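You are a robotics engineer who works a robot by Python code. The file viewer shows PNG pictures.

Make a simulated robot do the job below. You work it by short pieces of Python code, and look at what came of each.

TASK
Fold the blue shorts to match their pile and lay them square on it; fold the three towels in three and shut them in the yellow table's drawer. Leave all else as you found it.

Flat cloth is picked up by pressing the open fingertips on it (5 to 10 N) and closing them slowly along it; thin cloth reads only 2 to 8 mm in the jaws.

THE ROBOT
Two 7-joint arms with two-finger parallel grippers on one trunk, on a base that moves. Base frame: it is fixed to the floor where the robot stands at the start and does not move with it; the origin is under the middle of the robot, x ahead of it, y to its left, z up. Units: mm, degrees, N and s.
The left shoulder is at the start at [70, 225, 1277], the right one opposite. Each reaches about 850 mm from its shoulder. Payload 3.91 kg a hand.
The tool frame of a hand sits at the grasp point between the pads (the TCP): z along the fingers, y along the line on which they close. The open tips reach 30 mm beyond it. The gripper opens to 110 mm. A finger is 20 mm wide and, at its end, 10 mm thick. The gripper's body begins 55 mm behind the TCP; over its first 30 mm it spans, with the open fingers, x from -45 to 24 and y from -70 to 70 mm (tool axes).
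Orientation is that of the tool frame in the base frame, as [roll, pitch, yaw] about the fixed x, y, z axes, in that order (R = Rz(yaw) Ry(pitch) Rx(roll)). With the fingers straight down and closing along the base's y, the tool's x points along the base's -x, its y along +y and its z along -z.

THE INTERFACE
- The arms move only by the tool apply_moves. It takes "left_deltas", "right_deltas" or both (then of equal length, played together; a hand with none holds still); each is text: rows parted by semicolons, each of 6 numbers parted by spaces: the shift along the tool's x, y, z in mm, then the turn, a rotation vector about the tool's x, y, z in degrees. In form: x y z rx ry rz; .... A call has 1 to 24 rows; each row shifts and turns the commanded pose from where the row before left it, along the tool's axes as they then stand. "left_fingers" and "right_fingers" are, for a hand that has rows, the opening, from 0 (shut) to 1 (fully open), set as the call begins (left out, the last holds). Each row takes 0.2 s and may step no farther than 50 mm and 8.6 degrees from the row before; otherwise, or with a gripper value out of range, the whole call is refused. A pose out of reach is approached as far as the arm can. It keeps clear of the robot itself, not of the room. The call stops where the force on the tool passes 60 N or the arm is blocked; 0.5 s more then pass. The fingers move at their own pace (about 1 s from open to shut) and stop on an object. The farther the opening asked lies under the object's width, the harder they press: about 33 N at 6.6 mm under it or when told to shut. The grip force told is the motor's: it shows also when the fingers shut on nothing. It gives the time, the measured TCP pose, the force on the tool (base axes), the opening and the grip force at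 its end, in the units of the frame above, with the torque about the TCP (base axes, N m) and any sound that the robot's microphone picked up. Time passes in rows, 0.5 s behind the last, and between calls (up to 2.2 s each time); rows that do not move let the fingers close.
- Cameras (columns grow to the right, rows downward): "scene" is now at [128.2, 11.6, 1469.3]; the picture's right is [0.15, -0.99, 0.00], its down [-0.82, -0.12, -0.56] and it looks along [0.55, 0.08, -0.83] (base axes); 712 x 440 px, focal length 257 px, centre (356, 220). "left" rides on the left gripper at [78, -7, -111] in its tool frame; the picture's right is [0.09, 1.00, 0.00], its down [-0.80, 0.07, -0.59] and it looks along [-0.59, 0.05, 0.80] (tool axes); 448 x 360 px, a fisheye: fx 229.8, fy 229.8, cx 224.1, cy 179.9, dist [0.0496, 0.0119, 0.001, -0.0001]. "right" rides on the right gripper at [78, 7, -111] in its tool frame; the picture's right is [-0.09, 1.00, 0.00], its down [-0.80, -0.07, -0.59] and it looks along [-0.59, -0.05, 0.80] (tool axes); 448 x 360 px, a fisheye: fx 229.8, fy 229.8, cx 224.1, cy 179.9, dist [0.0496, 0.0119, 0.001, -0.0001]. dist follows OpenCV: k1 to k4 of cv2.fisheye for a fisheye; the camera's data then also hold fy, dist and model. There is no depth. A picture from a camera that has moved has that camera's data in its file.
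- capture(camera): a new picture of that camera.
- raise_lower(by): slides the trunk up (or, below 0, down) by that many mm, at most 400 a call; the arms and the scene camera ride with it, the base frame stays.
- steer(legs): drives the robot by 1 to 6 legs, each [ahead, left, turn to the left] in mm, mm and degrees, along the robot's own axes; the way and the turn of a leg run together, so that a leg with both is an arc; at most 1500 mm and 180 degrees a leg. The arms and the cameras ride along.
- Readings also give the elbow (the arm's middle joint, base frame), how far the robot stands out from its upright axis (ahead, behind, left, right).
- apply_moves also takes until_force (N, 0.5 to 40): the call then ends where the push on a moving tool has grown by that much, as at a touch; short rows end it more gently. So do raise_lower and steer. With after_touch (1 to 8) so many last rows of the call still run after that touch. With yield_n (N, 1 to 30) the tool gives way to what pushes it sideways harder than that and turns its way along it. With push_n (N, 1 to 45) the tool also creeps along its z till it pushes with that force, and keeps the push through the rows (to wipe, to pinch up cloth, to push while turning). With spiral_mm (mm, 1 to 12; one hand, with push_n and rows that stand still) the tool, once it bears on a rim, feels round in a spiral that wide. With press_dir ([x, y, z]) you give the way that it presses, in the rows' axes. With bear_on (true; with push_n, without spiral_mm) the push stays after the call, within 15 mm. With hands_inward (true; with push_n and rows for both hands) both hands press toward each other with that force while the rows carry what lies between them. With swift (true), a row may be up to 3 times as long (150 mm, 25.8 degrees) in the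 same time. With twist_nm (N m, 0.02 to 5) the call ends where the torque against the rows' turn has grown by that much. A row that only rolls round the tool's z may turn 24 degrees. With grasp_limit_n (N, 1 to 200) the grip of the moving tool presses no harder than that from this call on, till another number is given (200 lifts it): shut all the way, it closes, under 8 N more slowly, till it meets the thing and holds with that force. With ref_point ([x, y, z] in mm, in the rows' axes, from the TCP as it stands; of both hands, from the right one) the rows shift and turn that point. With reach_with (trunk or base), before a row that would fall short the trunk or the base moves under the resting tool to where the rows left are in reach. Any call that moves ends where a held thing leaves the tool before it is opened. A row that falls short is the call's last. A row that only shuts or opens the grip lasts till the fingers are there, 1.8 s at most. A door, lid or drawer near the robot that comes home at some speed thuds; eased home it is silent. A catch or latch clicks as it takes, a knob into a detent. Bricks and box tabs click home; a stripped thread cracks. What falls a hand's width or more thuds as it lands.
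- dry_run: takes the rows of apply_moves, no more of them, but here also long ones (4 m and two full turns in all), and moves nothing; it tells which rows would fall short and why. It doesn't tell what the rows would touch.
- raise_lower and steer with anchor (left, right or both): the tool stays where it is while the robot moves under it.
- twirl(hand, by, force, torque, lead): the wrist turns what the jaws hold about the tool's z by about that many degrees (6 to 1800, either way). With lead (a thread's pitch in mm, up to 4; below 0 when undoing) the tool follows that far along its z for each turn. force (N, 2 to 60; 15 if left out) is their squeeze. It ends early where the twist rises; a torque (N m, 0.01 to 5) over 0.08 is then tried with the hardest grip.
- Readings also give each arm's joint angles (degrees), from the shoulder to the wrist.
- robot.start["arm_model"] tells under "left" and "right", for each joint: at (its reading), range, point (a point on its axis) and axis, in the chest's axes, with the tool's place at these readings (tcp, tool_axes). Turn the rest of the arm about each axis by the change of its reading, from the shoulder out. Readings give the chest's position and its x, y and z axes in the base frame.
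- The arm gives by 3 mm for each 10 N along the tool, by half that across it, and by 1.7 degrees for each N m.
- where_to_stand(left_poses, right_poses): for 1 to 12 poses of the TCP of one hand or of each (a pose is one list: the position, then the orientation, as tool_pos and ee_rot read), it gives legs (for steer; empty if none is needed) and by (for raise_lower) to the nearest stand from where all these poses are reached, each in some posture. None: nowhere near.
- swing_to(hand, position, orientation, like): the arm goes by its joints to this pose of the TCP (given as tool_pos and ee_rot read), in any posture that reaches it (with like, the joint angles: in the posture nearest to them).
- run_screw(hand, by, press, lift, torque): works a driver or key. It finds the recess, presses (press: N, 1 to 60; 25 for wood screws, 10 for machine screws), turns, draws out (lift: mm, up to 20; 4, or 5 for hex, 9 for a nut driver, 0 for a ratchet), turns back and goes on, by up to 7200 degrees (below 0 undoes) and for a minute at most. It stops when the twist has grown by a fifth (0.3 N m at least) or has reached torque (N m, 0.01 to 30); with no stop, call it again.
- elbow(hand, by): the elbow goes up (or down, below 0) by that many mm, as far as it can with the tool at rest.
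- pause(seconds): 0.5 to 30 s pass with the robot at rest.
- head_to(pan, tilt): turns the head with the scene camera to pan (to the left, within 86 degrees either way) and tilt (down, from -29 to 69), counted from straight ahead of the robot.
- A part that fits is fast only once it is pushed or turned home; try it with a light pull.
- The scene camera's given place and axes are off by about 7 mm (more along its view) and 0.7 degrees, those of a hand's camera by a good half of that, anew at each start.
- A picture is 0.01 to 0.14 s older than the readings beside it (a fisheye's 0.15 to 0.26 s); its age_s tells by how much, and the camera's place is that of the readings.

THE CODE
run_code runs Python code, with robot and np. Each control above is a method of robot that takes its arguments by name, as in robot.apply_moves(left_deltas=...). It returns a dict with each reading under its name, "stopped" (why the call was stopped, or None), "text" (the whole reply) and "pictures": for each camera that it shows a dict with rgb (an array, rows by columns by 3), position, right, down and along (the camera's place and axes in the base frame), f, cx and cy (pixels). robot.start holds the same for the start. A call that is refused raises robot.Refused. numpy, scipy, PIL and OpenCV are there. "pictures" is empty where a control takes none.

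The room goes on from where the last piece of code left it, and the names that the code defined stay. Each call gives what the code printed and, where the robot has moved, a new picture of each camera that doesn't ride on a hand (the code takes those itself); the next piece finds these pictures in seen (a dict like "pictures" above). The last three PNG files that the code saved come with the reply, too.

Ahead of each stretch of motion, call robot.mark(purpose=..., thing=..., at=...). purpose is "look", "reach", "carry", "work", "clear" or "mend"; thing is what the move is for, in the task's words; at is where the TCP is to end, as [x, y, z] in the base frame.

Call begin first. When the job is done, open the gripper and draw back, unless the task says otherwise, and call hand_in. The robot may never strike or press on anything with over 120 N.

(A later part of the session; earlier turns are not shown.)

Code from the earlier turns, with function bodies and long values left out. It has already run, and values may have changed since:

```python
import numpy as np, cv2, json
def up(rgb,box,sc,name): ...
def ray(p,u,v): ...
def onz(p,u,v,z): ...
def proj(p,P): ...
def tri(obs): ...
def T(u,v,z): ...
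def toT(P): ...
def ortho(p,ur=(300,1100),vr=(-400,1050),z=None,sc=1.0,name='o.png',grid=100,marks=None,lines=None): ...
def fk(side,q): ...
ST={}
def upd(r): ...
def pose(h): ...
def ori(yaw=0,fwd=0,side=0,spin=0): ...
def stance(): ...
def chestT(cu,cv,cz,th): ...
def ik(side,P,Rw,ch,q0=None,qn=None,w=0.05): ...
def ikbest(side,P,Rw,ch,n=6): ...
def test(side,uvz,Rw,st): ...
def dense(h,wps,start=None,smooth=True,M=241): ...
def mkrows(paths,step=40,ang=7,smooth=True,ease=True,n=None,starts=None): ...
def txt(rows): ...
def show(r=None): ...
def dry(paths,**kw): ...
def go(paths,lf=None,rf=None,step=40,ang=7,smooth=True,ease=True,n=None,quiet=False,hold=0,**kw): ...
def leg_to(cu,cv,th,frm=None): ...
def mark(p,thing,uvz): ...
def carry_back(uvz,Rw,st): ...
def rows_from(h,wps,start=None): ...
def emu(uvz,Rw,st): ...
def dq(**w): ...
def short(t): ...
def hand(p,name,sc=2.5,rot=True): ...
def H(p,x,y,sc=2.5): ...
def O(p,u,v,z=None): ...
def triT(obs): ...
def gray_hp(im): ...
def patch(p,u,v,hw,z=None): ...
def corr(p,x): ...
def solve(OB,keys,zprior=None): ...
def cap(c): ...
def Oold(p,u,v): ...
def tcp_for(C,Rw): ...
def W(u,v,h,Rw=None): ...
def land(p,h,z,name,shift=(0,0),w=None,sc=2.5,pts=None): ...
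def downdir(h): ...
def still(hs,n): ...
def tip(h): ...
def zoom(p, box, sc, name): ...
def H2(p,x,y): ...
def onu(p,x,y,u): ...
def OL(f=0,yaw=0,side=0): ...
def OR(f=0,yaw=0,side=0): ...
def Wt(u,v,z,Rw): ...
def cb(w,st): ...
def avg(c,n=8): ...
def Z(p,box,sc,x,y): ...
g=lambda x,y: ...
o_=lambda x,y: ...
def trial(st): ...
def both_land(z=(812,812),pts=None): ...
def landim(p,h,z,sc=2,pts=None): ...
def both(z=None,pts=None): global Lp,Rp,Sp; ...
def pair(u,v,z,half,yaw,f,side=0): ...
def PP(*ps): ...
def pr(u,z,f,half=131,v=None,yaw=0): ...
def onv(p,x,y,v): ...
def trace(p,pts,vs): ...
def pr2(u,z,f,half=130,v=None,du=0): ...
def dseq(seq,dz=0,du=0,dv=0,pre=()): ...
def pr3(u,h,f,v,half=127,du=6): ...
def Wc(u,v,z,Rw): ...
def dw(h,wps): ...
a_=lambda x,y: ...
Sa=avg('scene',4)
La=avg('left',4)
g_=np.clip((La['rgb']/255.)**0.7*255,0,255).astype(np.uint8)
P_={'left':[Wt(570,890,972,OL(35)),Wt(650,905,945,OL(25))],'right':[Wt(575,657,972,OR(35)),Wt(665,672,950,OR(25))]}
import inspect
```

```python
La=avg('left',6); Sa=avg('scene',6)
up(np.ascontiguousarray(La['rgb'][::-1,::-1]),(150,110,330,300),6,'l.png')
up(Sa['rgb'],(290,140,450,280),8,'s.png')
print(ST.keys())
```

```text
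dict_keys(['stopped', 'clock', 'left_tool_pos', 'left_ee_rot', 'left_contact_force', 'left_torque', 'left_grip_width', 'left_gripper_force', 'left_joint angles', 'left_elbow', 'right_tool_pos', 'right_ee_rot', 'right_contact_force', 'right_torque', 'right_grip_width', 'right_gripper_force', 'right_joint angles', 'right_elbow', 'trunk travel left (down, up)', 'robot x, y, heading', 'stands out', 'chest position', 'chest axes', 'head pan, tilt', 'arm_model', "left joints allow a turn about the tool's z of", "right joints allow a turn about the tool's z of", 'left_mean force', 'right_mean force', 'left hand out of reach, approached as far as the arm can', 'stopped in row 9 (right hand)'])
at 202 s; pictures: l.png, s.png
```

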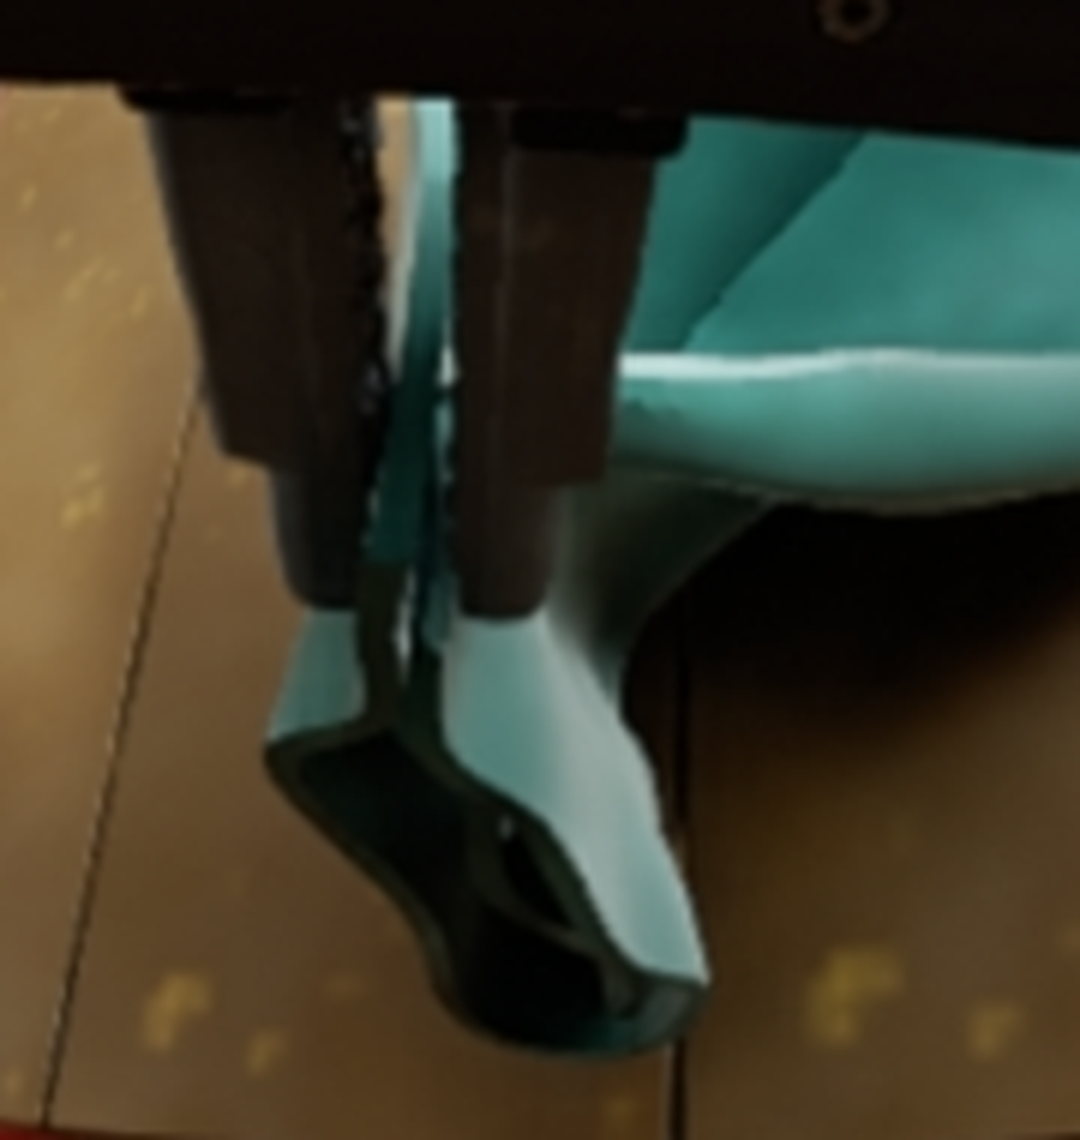

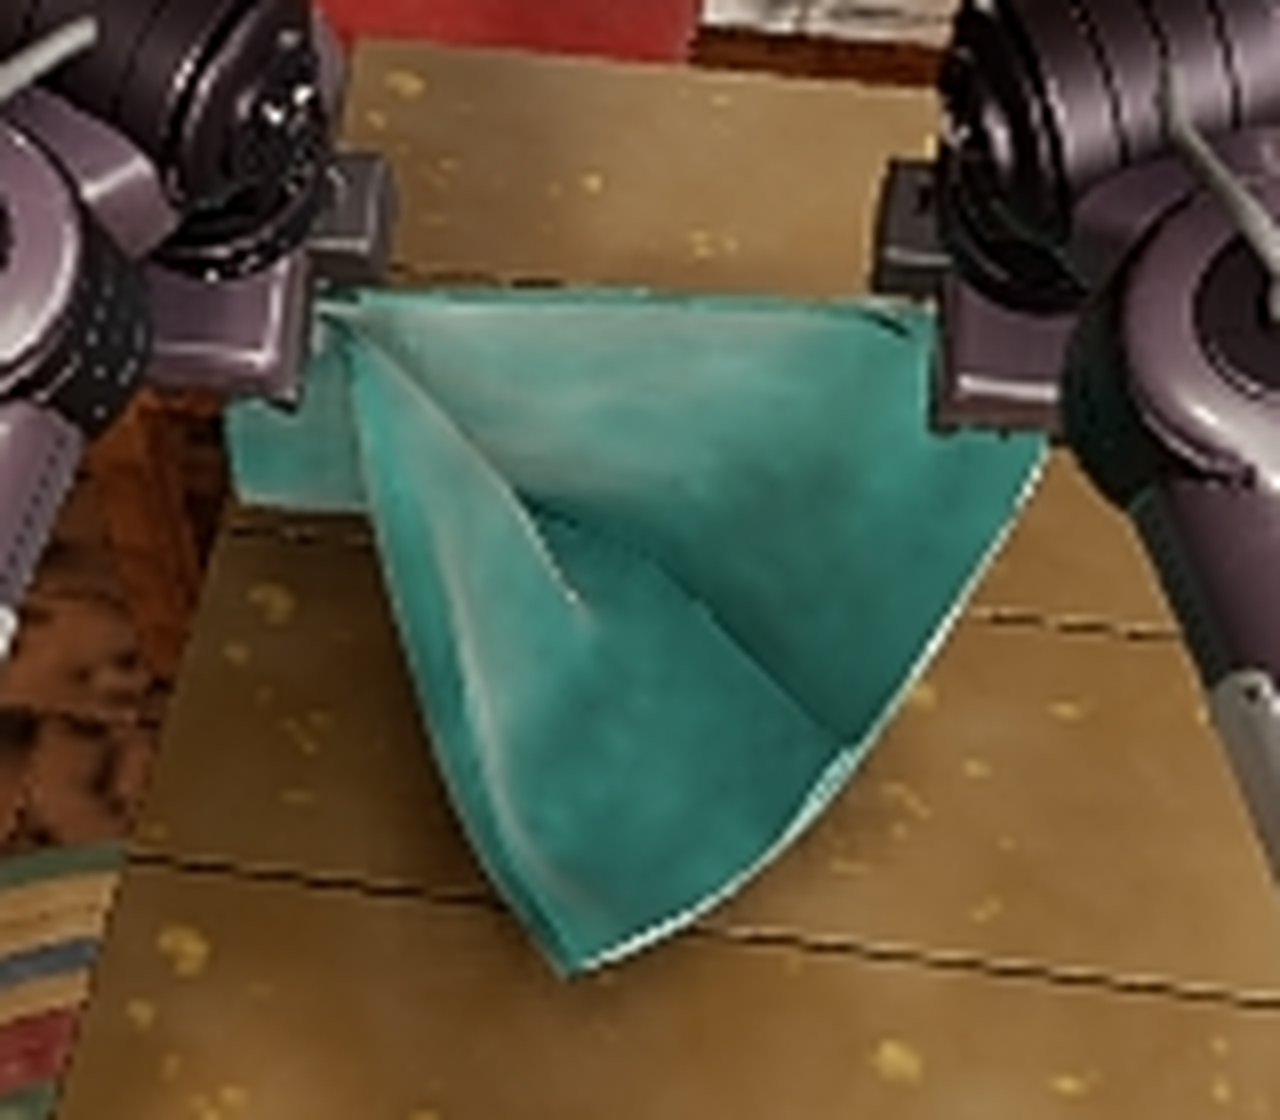

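```python
def LZ(x,y,box=(150,110,330,300),sc=6):
    xx=box[0]+x/sc; yy=box[1]+y/sc
    return (447-xx+0.5, 359-yy+0.5)
for name,(x,y) in dict(Bcorner=(385,565),nose=(432,645),kink=(270,760),bottom=(560,1050),nearbottom=(705,990),tipfar=(340,605),tipnear=(490,615)).items():
    px=LZ(x,y)
    print(name,[np.round(onv(La,px[0],px[1],vv)) for vv in (915,925,935)])
print(triT([(La,*LZ(705,990)),(Sa,290+240/8,140+500/8)]) if True else '')
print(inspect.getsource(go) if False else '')
```

```text
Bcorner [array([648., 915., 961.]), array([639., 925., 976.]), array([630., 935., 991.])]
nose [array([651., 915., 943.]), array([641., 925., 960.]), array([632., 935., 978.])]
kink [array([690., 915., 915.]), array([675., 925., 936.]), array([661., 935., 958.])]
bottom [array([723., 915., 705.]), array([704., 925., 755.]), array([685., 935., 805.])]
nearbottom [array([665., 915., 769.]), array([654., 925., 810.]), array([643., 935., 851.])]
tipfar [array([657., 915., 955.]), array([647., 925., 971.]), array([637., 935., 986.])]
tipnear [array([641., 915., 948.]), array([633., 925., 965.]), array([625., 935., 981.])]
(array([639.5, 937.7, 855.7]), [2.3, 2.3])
at 202 s; pictures: none, as the robot has not moved
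```

```python
P={'left':[Wt(628,903,925,OL(28)),Wt(592,900,893,OL(32)),Wt(560,898,858,OL(37)),Wt(540,897,828,OL(42))],
   'right':[Wt(635,668,932,OR(28)),Wt(597,662,905,OR(32)),Wt(563,657,878,OR(37)),Wt(540,655,856,OR(42))]}
d=dry(P)
print(d)
```

```text
dry 6 every row is in reach
{'stopped': None, 'text': 'every row is in reach', 'every row is in reach': '', 'pictures': {}}
at 202 s; pictures: scene
```

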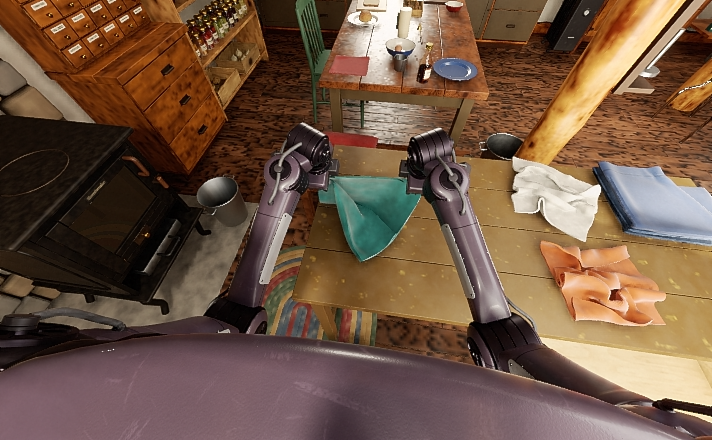

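```python
mark('mend','green towel',(540,897,828))
r=go(P,step=24)
both()
up(Sp['rgb'],(270,150,470,320),6,'s.png')
```

```text
left [518.2 896.5 849.9] z [ 0.67 -0.   -0.74] y [0.74 0.   0.67] F [ 0.9 -2.6  0.2] w 7.1 g 13.4 q [-1, 35, -44, 110, 17, -56, -51] el [ 129. 1149. 1036.]
right [520.1 655.9 878. ] z [ 0.67  0.   -0.74] y [-0.74 -0.   -0.67] F [ 0.1  1.7 -1.4] w 14.3 g 14.2 q [10, 33, -57, 111, 27, -65, -53] el [ 171.  389. 1037.]
chest [  49.8  750.2 1291.7] th -0.2 t 204.7
left joints allow a turn about the tool's z of: [240.0, -110.0] | right joints allow a turn about the tool's z of: [120.0, -260.0]
at 205 s; pictures: scene, h.png, s.png
```

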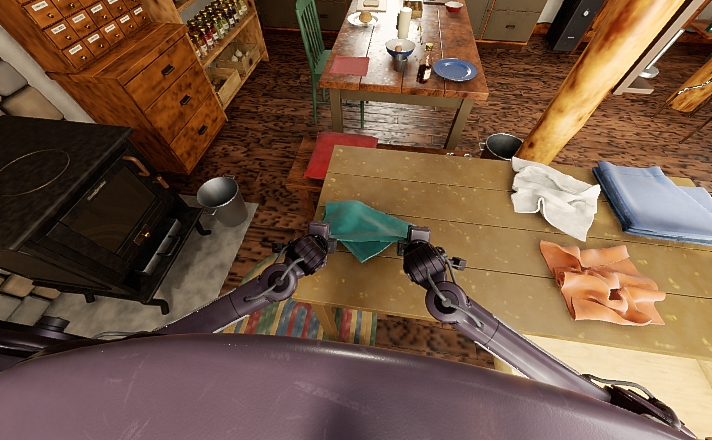

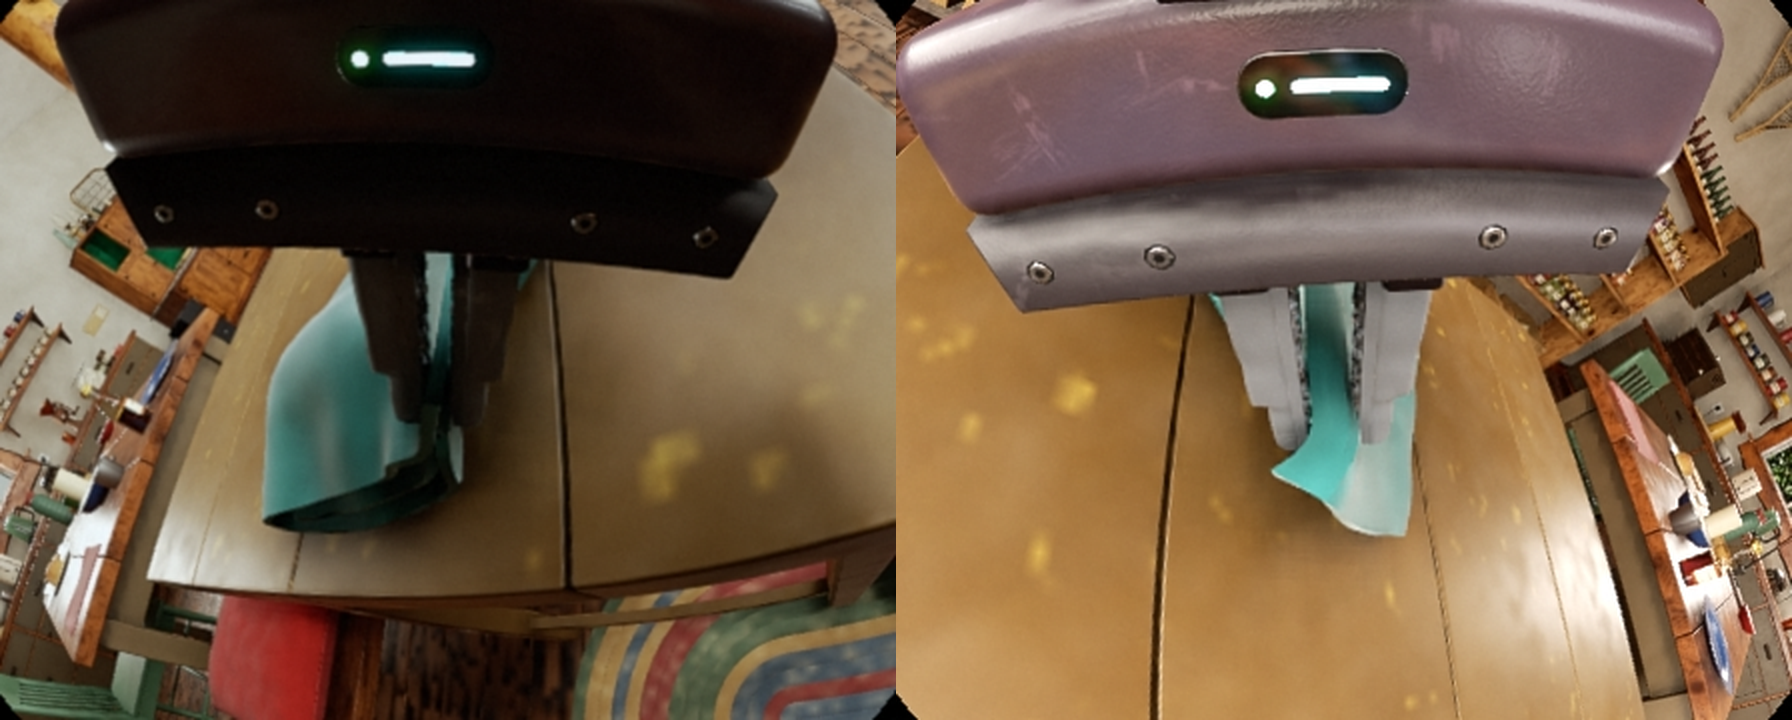

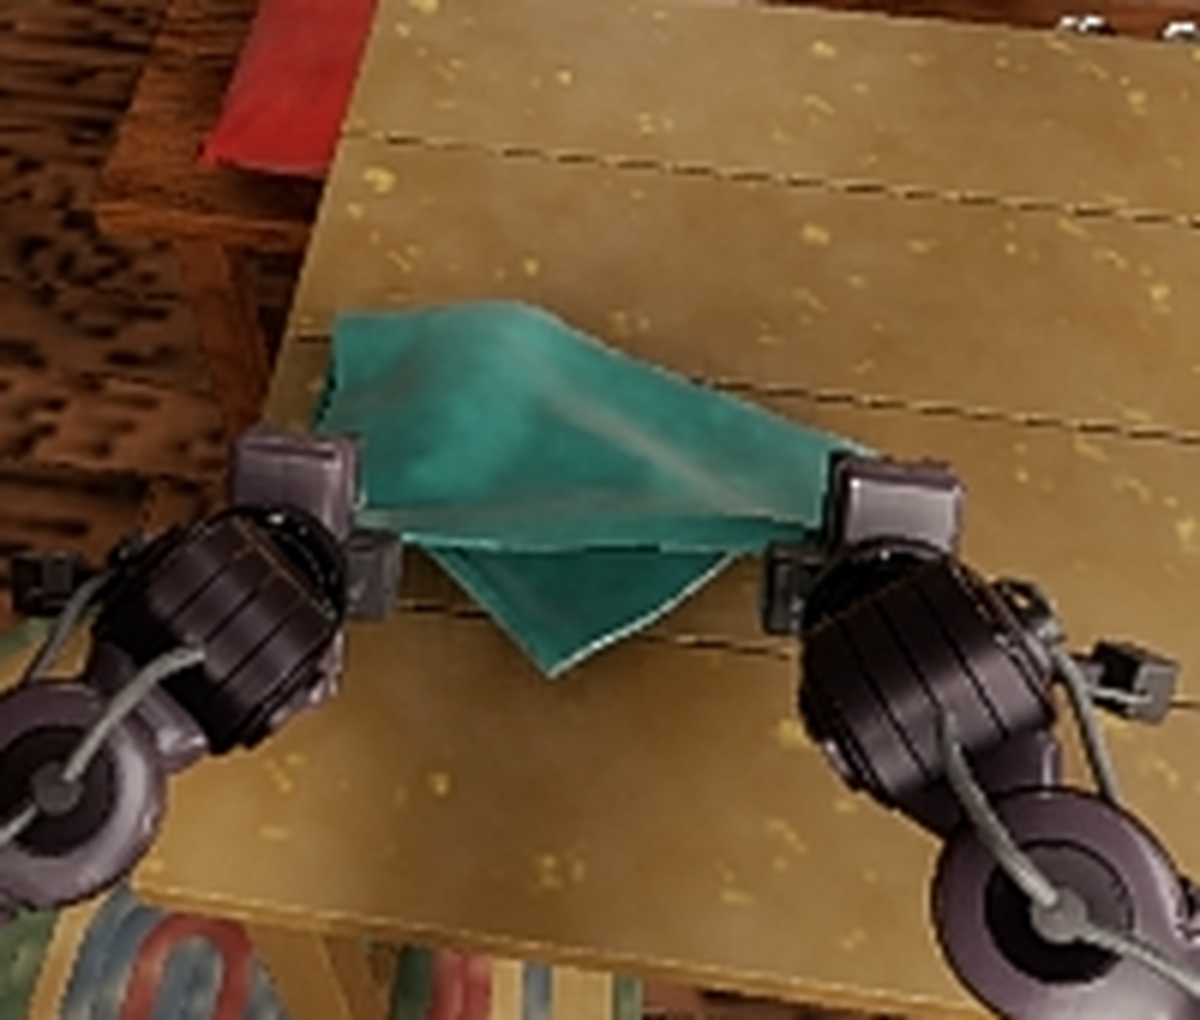

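```python
def bright(rgb,g=0.55):
    return (255*(rgb.astype(float)/255)**g).astype(np.uint8)
def jaw(h,name,box=(150,110,330,300),sc=6,g=0.6):
    p=avg(h,5)
    up(np.ascontiguousarray(bright(p['rgb'],g)[::-1,::-1]),box,sc,name)
    return p
La=jaw('left','l0.png')
r=go({'left':[Wt(533,897,829,OL(44))]},lf=20/110,n=3)
La=jaw('left','l1.png')
```

```text
left [514.  897.2 850.8] z [ 0.69  0.01 -0.72] y [0.72 0.   0.69] F [ 1.2 -0.6  0.2] w 20.2 g 0.1 q [0, 36, -48, 110, 23, -54, -52] el [ 130. 1155. 1040.]
right [520.4 654.4 878.4] z [ 0.67  0.   -0.74] y [-0.74  0.   -0.67] F [-0.2 -0.8 -1.3] w 14.3 g 13.6 q [10, 33, -57, 111, 27, -65, -53] el [ 171.  388. 1037.]
chest [  49.7  750.1 1291.7] th -0.2 t 206.5
left joints allow a turn about the tool's z of: [240.0, -120.0]
at 207 s; pictures: scene, l0.png, l1.png
```

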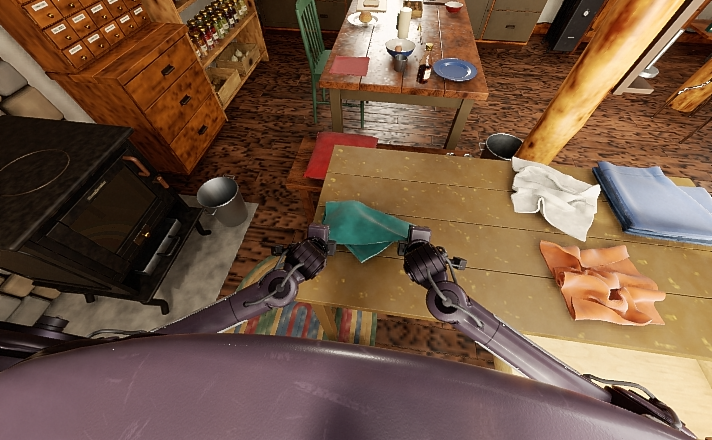

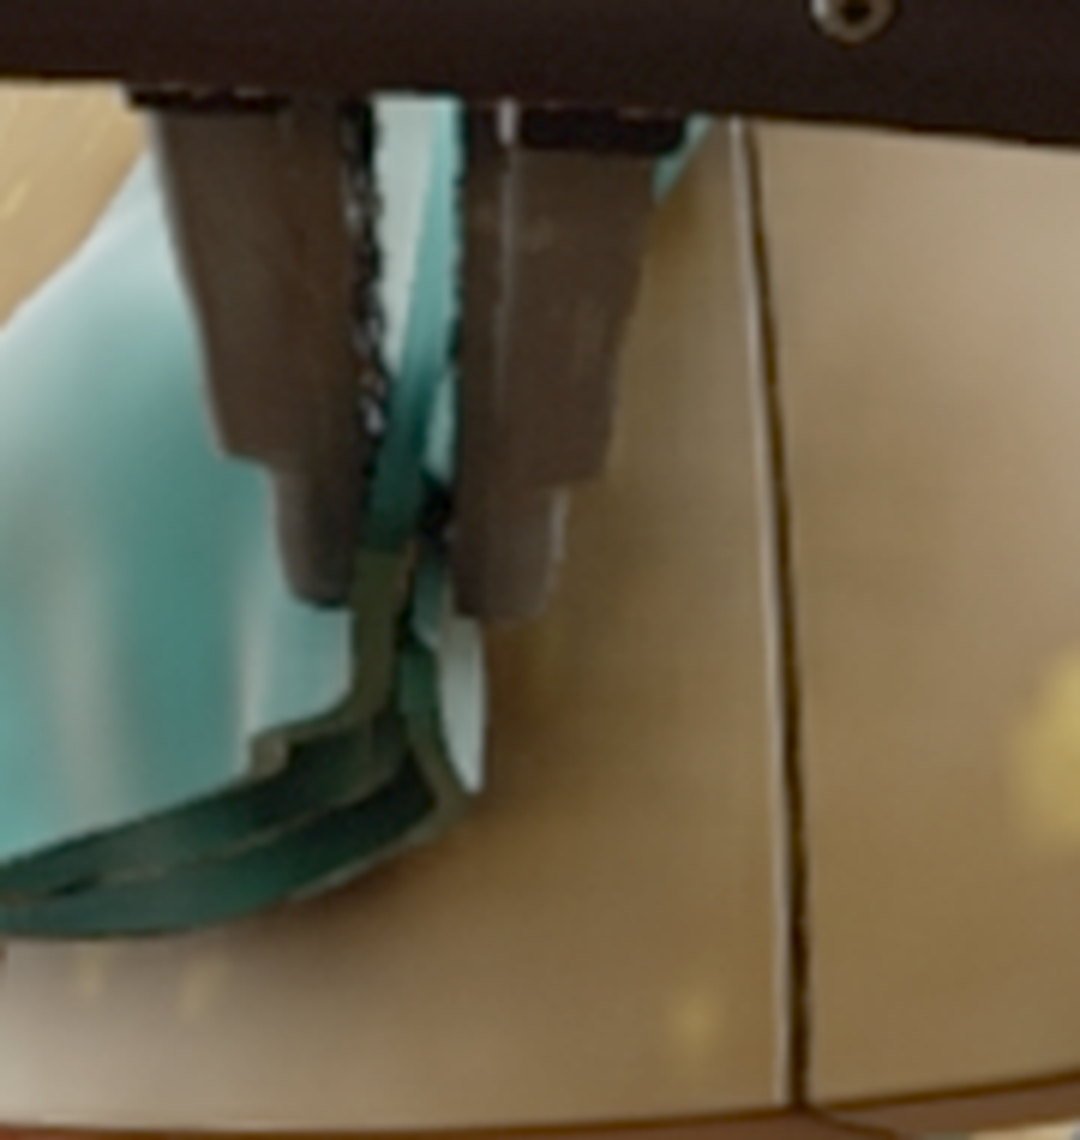

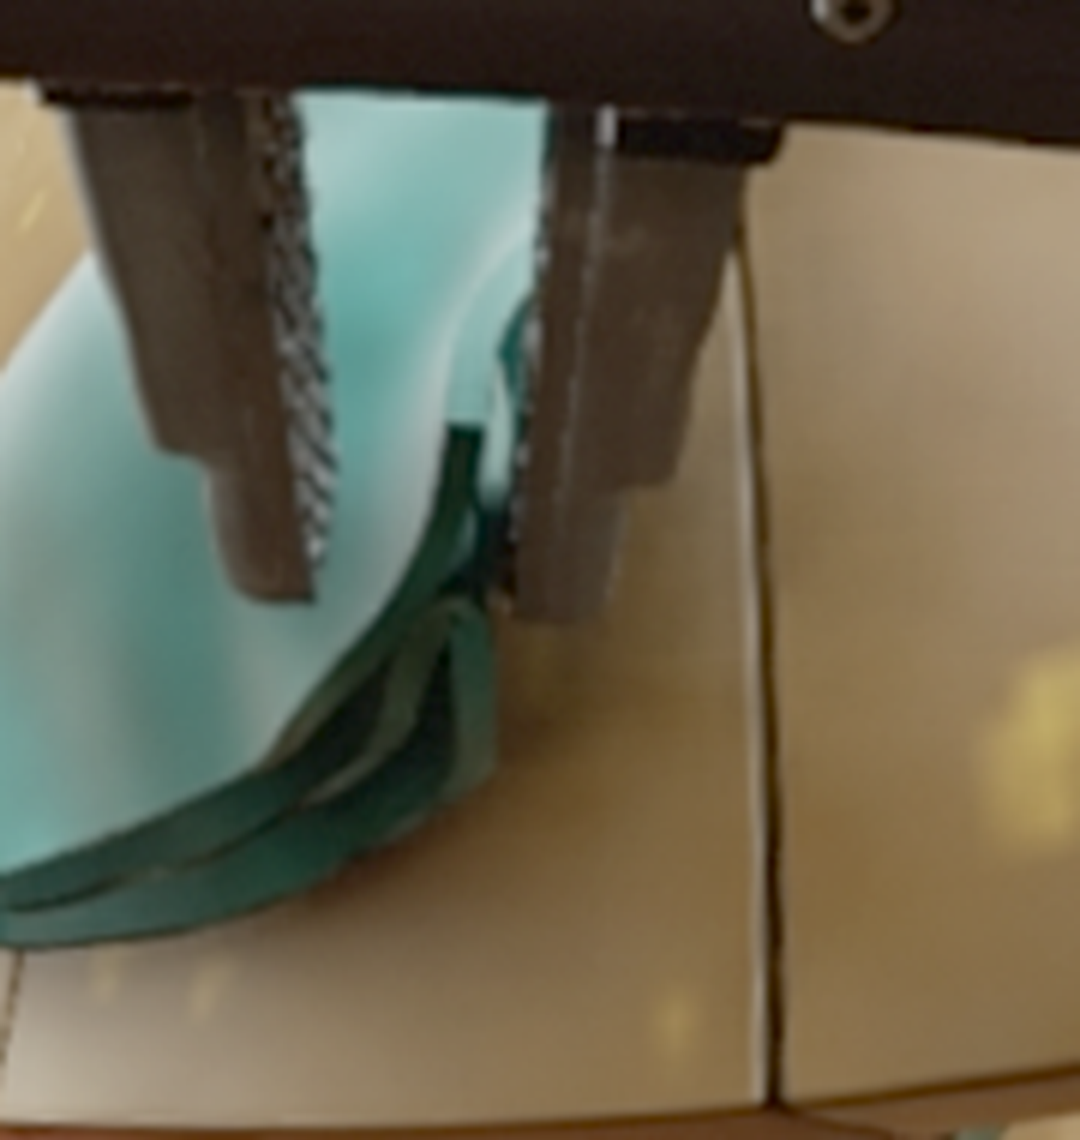

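```python
def toolc(h,uvz):
    p,Rm=pose(h)
    return np.round(Rm.T@(T(*uvz)-p),1)
print(pose('left'))
for name,(x,y) in dict(Bcorner=(465,425),nose=(460,600),noseinner=(497,500),kink=(485,775),farfold=(0,930)).items():
    px=LZ(x,y)
    out=[]
    for vv in (905,915,925,935):
        q=onv(La,px[0],px[1],vv); out.append((np.round(q),toolc('left',q)))
    print(name,out)
```

```text
(array([389.7, 957.8, 850.8]), Rotation.from_matrix(array([[-0.13744371,  0.71404537,  0.68647537],
                            [ 0.99050343,  0.09663837,  0.09779562],
                            [ 0.00349065,  0.6933976 , -0.72054672]])))
Traceback (most recent call last):
  File "code92", line 9, in <module>
    q=onv(La,px[0],px[1],vv); out.append((np.round(q),toolc('left',q)))
                                                      ~~~~~^^^^^^^^^^
  File "code92", line 3, in toolc
    return np.round(Rm.T@(T(*uvz)-p),1)
                    ^^^^
AttributeError: 'scipy.spatial.transform._rotation.Rotation' object has no attribute 'T'
at 207 s; pictures: none, as the robot has not moved
```

```python
def toolc(h,uvz):
    p,Rm=pose(h)
    return np.round(Rm.inv().apply(T(*uvz)-p),1)
for name,(x,y) in dict(Bcorner=(465,425),nose=(460,600),noseinner=(497,500),kink=(485,775),farfold=(0,930)).items():
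    px=LZ(x,y)
    print(name)
    for vv in (905,915,925,935):
        q=onv(La,px[0],px[1],vv); print('   ',np.round(q),toolc('left',q))
```

```text
Bcorner
    [505. 905. 855.] [ 7.8 -3.9 -9.4]
    [495. 915. 865.] [ 17.9  -4.4 -23.3]
    [485. 925. 874.] [ 28.   -4.9 -37.2]
    [475. 935. 884.] [ 38.1  -5.4 -51. ]
nose
    [528. 905. 831.] [ 7.7 -4.  24.3]
    [515. 915. 844.] [17.8 -4.4  5.8]
    [502. 925. 857.] [ 27.9  -4.9 -12.6]
    [489. 935. 870.] [ 37.9  -5.4 -31. ]
noseinner
    [511. 905. 844.] [ 7.8 -7.3  2.9]
    [500. 915. 855.] [ 17.9  -7.4 -12.6]
    [489. 925. 866.] [ 27.9  -7.4 -28.1]
    [478. 935. 877.] [ 38.   -7.4 -43.7]
kink
    [562. 905. 789.] [ 7.4 -8.5 77.4]
    [544. 915. 808.] [17.5 -8.3 51.8]
    [526. 925. 826.] [27.6 -8.2 26.2]
    [509. 935. 845.] [37.8 -8.1  0.6]
farfold
    [739. 905. 769.] [  6.6 105.4 214.8]
    [697. 915. 790.] [ 16.8  90.2 170.6]
    [656. 925. 812.] [ 27.1  74.9 126.5]
    [614. 935. 833.] [37.3 59.7 82.3]
at 207 s; pictures: none, as the robot has not moved
```

```python
r=go({'left':[Wt(508,897,845,OL(48))]},n=4)
La=jaw('left','l1.png')
```

```text
left [484.9 897.4 865. ] z [ 0.75  0.   -0.67] y [ 0.67 -0.    0.75] F [ 0.5  0.3 -0.6] w 20.2 g 0.0 q [-1, 41, -56, 115, 38, -51, -58] el [ 125. 1173. 1053.]
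right [520.6 654.3 878.3] z [ 0.67  0.   -0.74] y [-0.74  0.   -0.67] F [-0.2 -0.9 -1.3] w 14.3 g 13.8 q [10, 33, -57, 111, 27, -65, -53] el [ 171.  388. 1037.]
chest [  49.6  750.1 1291.7] th -0.2 t 207.8
left joints allow a turn about the tool's z of: [240.0, -160.0]
at 208 s; pictures: scene, l1.png
```

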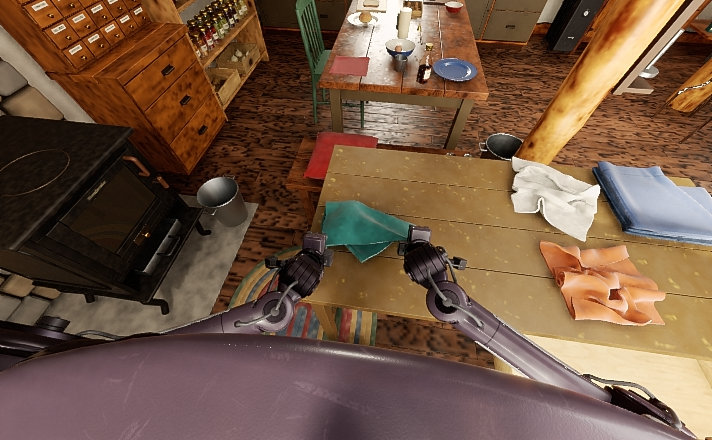

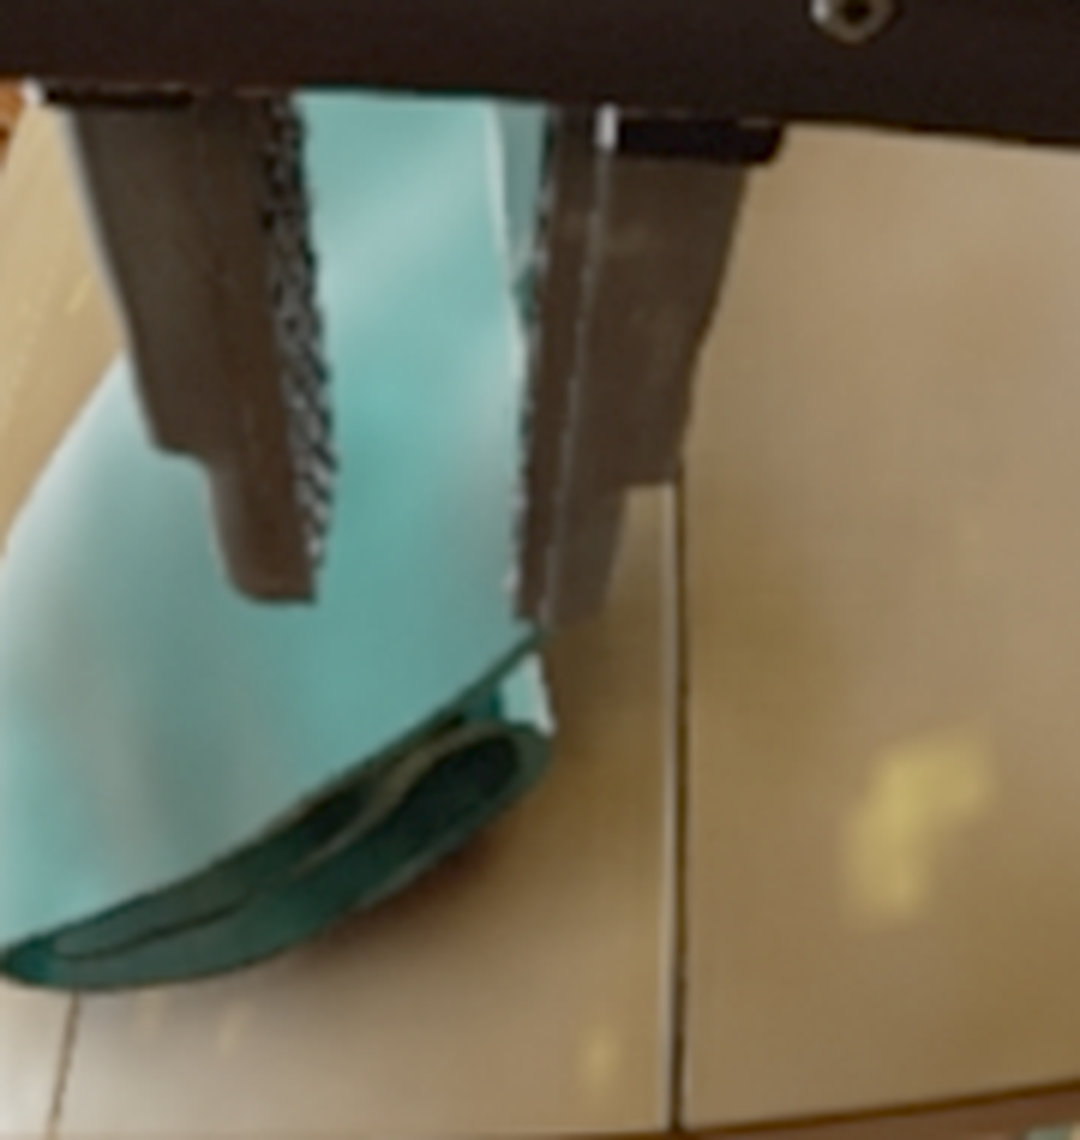

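```python
for name,(x,y) in dict(Bcorner=(545,632),nose=(550,740),edge1=(520,330),edge2=(492,105)).items():
    px=LZ(x,y)
    print(name)
    for vv in (865,880,895,905,915,925):
        q=onv(La,px[0],px[1],vv); print('   ',np.round(q),toolc('left',q))
Sa=avg('scene',8)
up(Sa['rgb'],(295,205,375,275),14,'s.png')
```

```text
Bcorner
    [553. 865. 780.] [-32.6 -17.6 107.2]
    [533. 880. 801.] [-17.5 -16.3  78.5]
    [512. 895. 821.] [ -2.5 -14.9  49.8]
    [498. 905. 834.] [  7.5 -14.1  30.6]
    [485. 915. 848.] [ 17.6 -13.2  11.5]
    [471. 925. 861.] [ 27.6 -12.3  -7.7]
nose
    [587. 865. 744.] [-32.7 -22.1 156.1]
    [562. 880. 769.] [-17.6 -20.2 120.9]
    [537. 895. 794.] [ -2.6 -18.3  85.8]
    [520. 905. 811.] [  7.5 -17.   62.4]
    [503. 915. 827.] [ 17.5 -15.7  39. ]
    [487. 925. 844.] [ 27.6 -14.4  15.5]
edge1
    [497. 865. 842.] [-32.5  -8.8  24.3]
    [484. 880. 854.] [-17.4  -8.6   6.4]
    [471. 895. 866.] [ -2.4  -8.4 -11.5]
    [462. 905. 874.] [  7.6  -8.3 -23.4]
    [453. 915. 882.] [ 17.6  -8.2 -35.3]
    [444. 925. 890.] [ 27.7  -8.1 -47.2]
edge2
    [472. 865. 871.] [-32.4  -3.9 -13.4]
    [462. 880. 879.] [-17.4  -4.4 -26.4]
    [452. 895. 888.] [ -2.4  -4.8 -39.3]
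    [446. 905. 893.] [  7.7  -5.1 -47.9]
    [439. 915. 899.] [ 17.7  -5.4 -56.5]
    [432. 925. 904.] [ 27.7  -5.8 -65.2]
at 208 s; pictures: s.png
```

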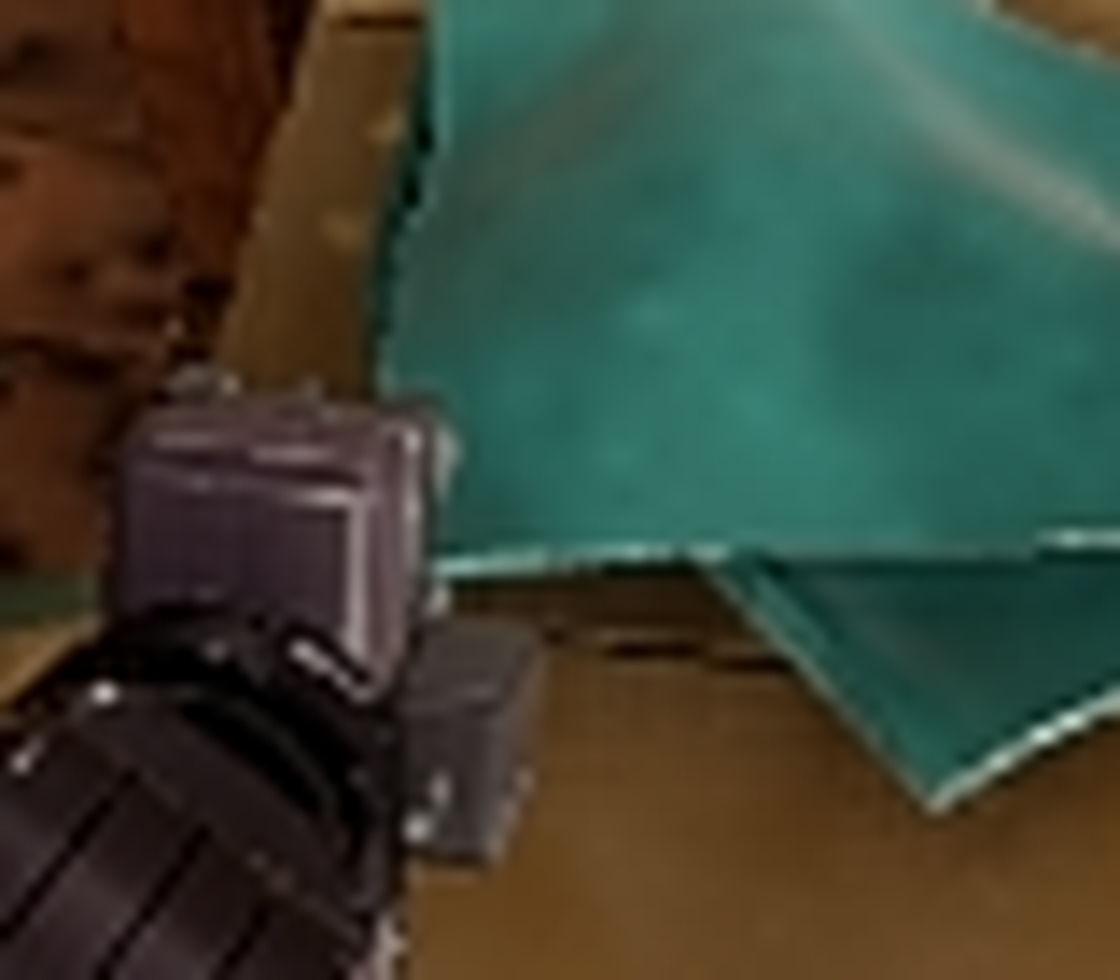

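```python
def SZ(x,y,box,sc): return (box[0]+x/sc-0.5, box[1]+y/sc-0.5)
box=(295,205,375,275)
for (x,y) in [(440,572),(520,563),(600,556),(700,552),(900,548)]:
    px=SZ(x,y,box,14)
    print((x,y))
    for z in (815,825,835,845,855):
        q=onz(Sa,px[0],px[1],z)
        q=np.array(q); 
        if len(q)==2: q=np.r_[q,z]
        pp=proj(La,T(*q)); pp=np.array(pp).ravel()
        print('   ',np.round(q), np.round([(447-pp[0]+0.5-150)*6,(359-pp[1]+0.5-110)*6]))
```

```text
(440, 572)
    [389. 959. 815.] [1789.  901.]
    [384. 957. 825.] [1846.  811.]
    [379. 954. 835.] [1909.  703.]
    [375. 951. 845.] [1977.  572.]
    [370. 948. 855.] [2051.  414.]
(520, 563)
    [396. 944. 815.] [1646.  734.]
    [391. 941. 825.] [1686.  640.]
    [386. 939. 835.] [1729.  530.]
    [381. 936. 845.] [1774.  400.]
    [376. 934. 855.] [1820.  246.]
(600, 556)
    [402. 928. 815.] [1516.  586.]
    [397. 926. 825.] [1543.  491.]
    [392. 923. 835.] [1570.  382.]
    [387. 921. 845.] [1598.  256.]
    [382. 919. 855.] [1624.  110.]
(700, 552)
    [408. 908. 815.] [1380.  422.]
    [403. 906. 825.] [1394.  330.]
    [398. 904. 835.] [1407.  225.]
    [393. 902. 845.] [1419.  107.]
    [388. 900. 855.] [1428.  -25.]
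(900, 548)
    [421. 868. 815.] [1164.  176.]
    [415. 866. 825.] [1163.   93.]
    [410. 865. 835.] [1162.    3.]
    [405. 864. 845.] [1158.  -96.]
    [400. 862. 855.] [1152. -202.]
at 208 s; pictures: none, as the robot has not moved
```

```python
def toLZ(p,P,box=(150,110,330,300),sc=6):
    pp=np.array(proj(p,P)).ravel()
    return np.round([(447-pp[0]+0.5-box[0])*sc,(359-pp[1]+0.5-box[1])*sc])
for (x,y) in [(440,572),(520,563),(600,556),(700,552),(900,548)]:
    px=SZ(x,y,box,14)
    print((x,y))
    for z in (815,825,835,845,855):
        q=np.array(onz(Sa,px[0],px[1],z))
        print('   ',np.round(toT(q)), toLZ(La,q))
```

```text
(440, 572)
    [513. 899. 815.] [566. 675.]
    [508. 897. 825.] [541. 623.]
    [503. 895. 835.] [515. 566.]
    [498. 893. 845.] [486. 503.]
    [493. 890. 855.] [454. 434.]
(520, 563)
    [518. 883. 815.] [547. 581.]
    [513. 881. 825.] [523. 529.]
    [508. 879. 835.] [498. 472.]
    [502. 877. 845.] [470. 411.]
    [497. 875. 855.] [440. 344.]
(600, 556)
    [522. 866. 815.] [532. 494.]
    [517. 865. 825.] [510. 443.]
    [511. 863. 835.] [485. 388.]
    [506. 861. 845.] [459. 329.]
    [501. 860. 855.] [430. 264.]
(700, 552)
    [526. 845. 815.] [521. 395.]
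    [521. 844. 825.] [499. 345.]
    [515. 843. 835.] [476. 292.]
    [510. 842. 845.] [451. 235.]
    [505. 840. 855.] [425. 174.]
(900, 548)
    [533. 804. 815.] [505. 229.]
    [527. 803. 825.] [486. 183.]
    [522. 802. 835.] [465. 134.]
    [517. 802. 845.] [443.  83.]
    [511. 801. 855.] [420.  28.]
at 208 s; pictures: none, as the robot has not moved
```

```python
r=go({'left':[Wt(500,894,837,OL(48)),Wt(504,893,831,OL(48)),Wt(524,892,832,OL(48))]},lf=30/110,n=6)
La=jaw('left','l1.png')
```

```text
left [502.2 892.5 852.5] z [ 0.75 -0.   -0.67] y [0.67 0.01 0.75] F [ 0.5 -0.8 -0.9] w 30.1 g 0.0 q [0, 38, -54, 111, 34, -50, -56] el [ 131. 1162. 1045.]
right [520.4 654.5 878.4] z [ 0.67  0.   -0.74] y [-0.74  0.   -0.67] F [-0.2 -0.9 -1.3] w 14.3 g 13.9 q [10, 33, -57, 111, 27, -65, -53] el [ 171.  388. 1037.]
chest [  49.7  750.2 1291.7] th -0.2 t 209.5
left joints allow a turn about the tool's z of: [240.0, -150.0]
at 209 s; pictures: scene, l1.png
```

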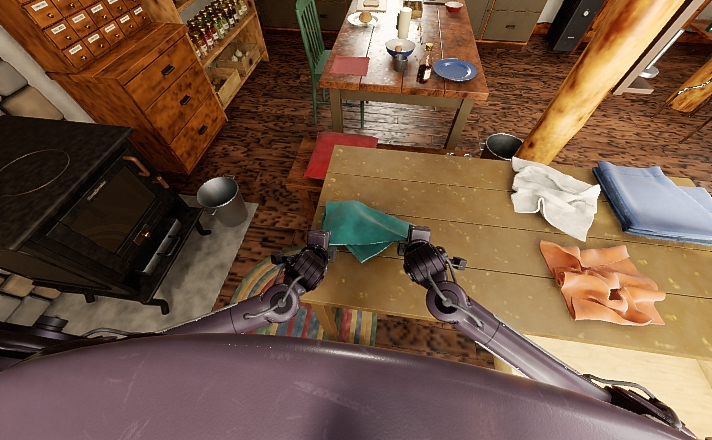

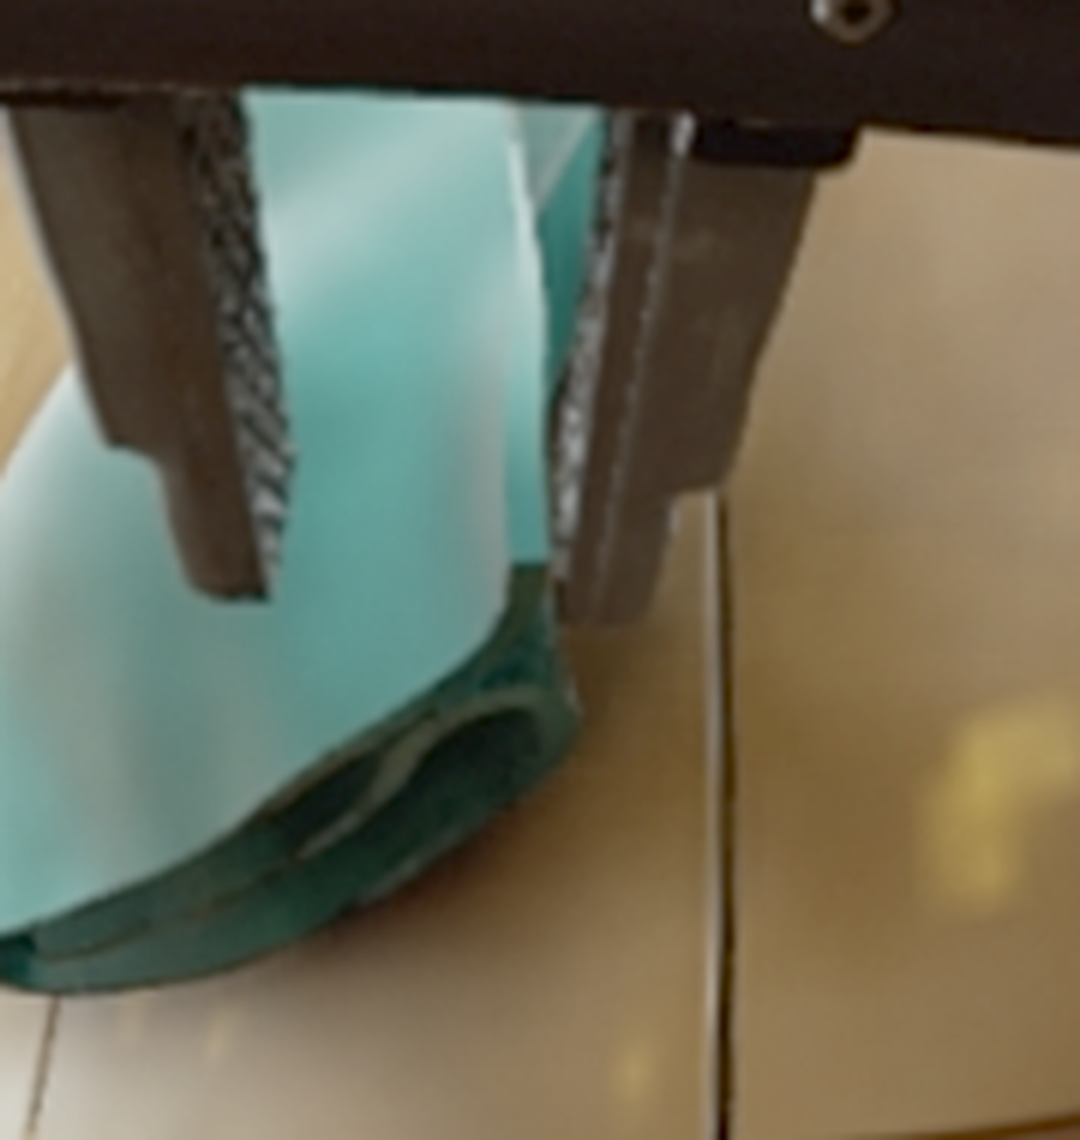

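```python
r=robot.apply_moves(left_deltas=still(['left'],3)['left_deltas'] if isinstance(still(['left'],3),dict) else '0 0 0 0 0 0;0 0 0 0 0 0;0 0 0 0 0 0',left_fingers=0,grasp_limit_n=20)
upd(r); show(r)
La=jaw('left','l1.png')
```

```text
left [502.4 891.7 852. ] z [ 0.74  0.   -0.67] y [0.67 0.   0.74] F [ 0.7  1.  -0.7] w 2.8 g 20.6 q [1, 38, -54, 111, 34, -50, -56] el [ 132. 1161. 1044.]
right [520.4 654.4 878.4] z [ 0.67  0.   -0.74] y [-0.74  0.   -0.67] F [-0.2 -0.9 -1.3] w 14.3 g 13.7 q [10, 33, -57, 111, 27, -65, -53] el [ 171.  388. 1037.]
chest [  49.7  750.1 1291.7] th -0.2 t 211.2
left joints allow a turn about the tool's z of: [240.0, -150.0]
at 211 s; pictures: scene, l1.png
```

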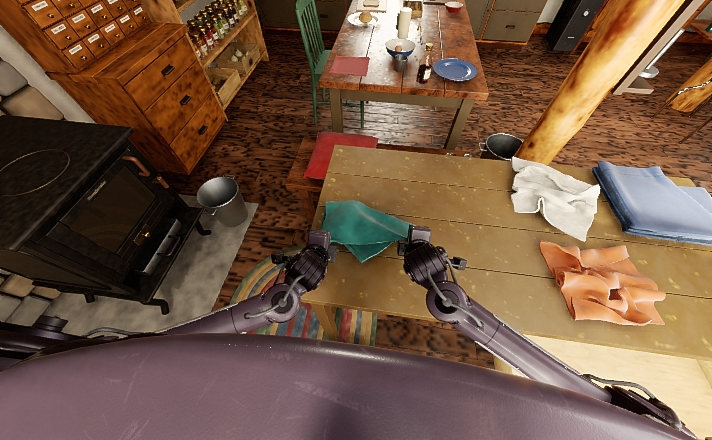

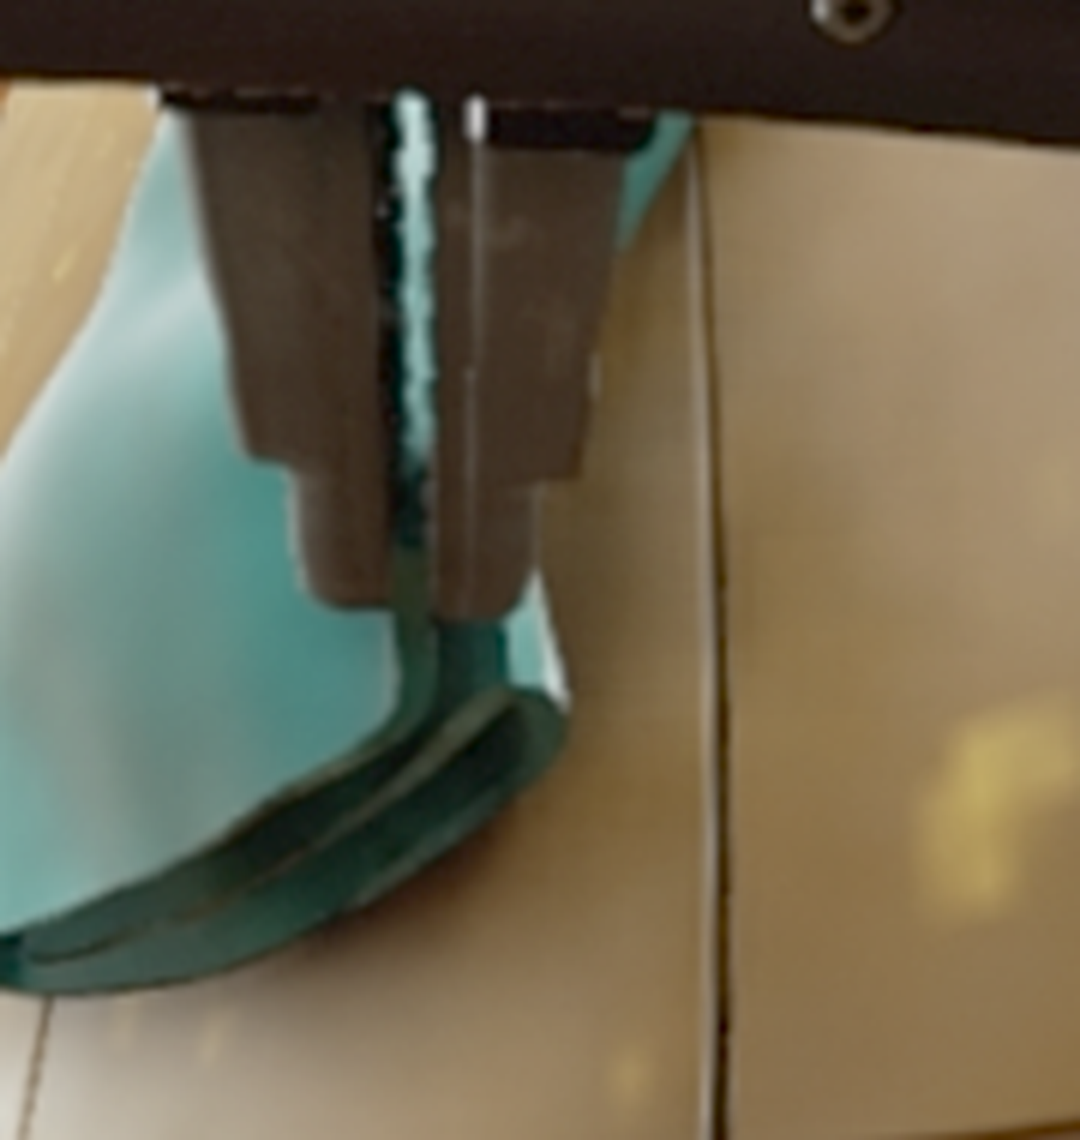

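```python
P={'left':[Wt(550,890,890,OL(44)),Wt(625,888,950,OL(38)),Wt(730,886,965,OL(36)),Wt(830,885,945,OL(38))],
   'right':[Wt(560,652,905,OR(42)),Wt(630,646,955,OR(38)),Wt(730,642,965,OR(36)),Wt(830,640,945,OR(38))]}
d=dry(P)
if 'every row' in d['text']:
    mark('mend','green towel',(830,885,945))
    r=go(P,step=32)
    both()
    up(Sp['rgb'],(270,130,470,300),6,'s.png')
```

```text
dry 11 every row is in reach
left [811.8 885.7 968.4] z [ 0.62 -0.   -0.79] y [ 0.79 -0.    0.62] F [ 0.1 -1.1 -0.3] w 2.8 g 19.8 q [44, 1, -18, 55, -7, -60, -66] el [ 341.  989. 1090.]
right [812.4 639.5 967.7] z [ 0.62 -0.   -0.79] y [-0.79  0.   -0.62] F [-0.6  0.5 -2.3] w 14.3 g 13.9 q [46, -1, -20, 53, -2, -61, -69] el [ 344.  552. 1095.]
chest [  53.3  749.9 1291.6] th -0.2 t 215.0
left joints allow a turn about the tool's z of: [240.0, -80.0] | right joints allow a turn about the tool's z of: [80.0, -240.0]
at 215 s; pictures: scene, h.png, s.png
```

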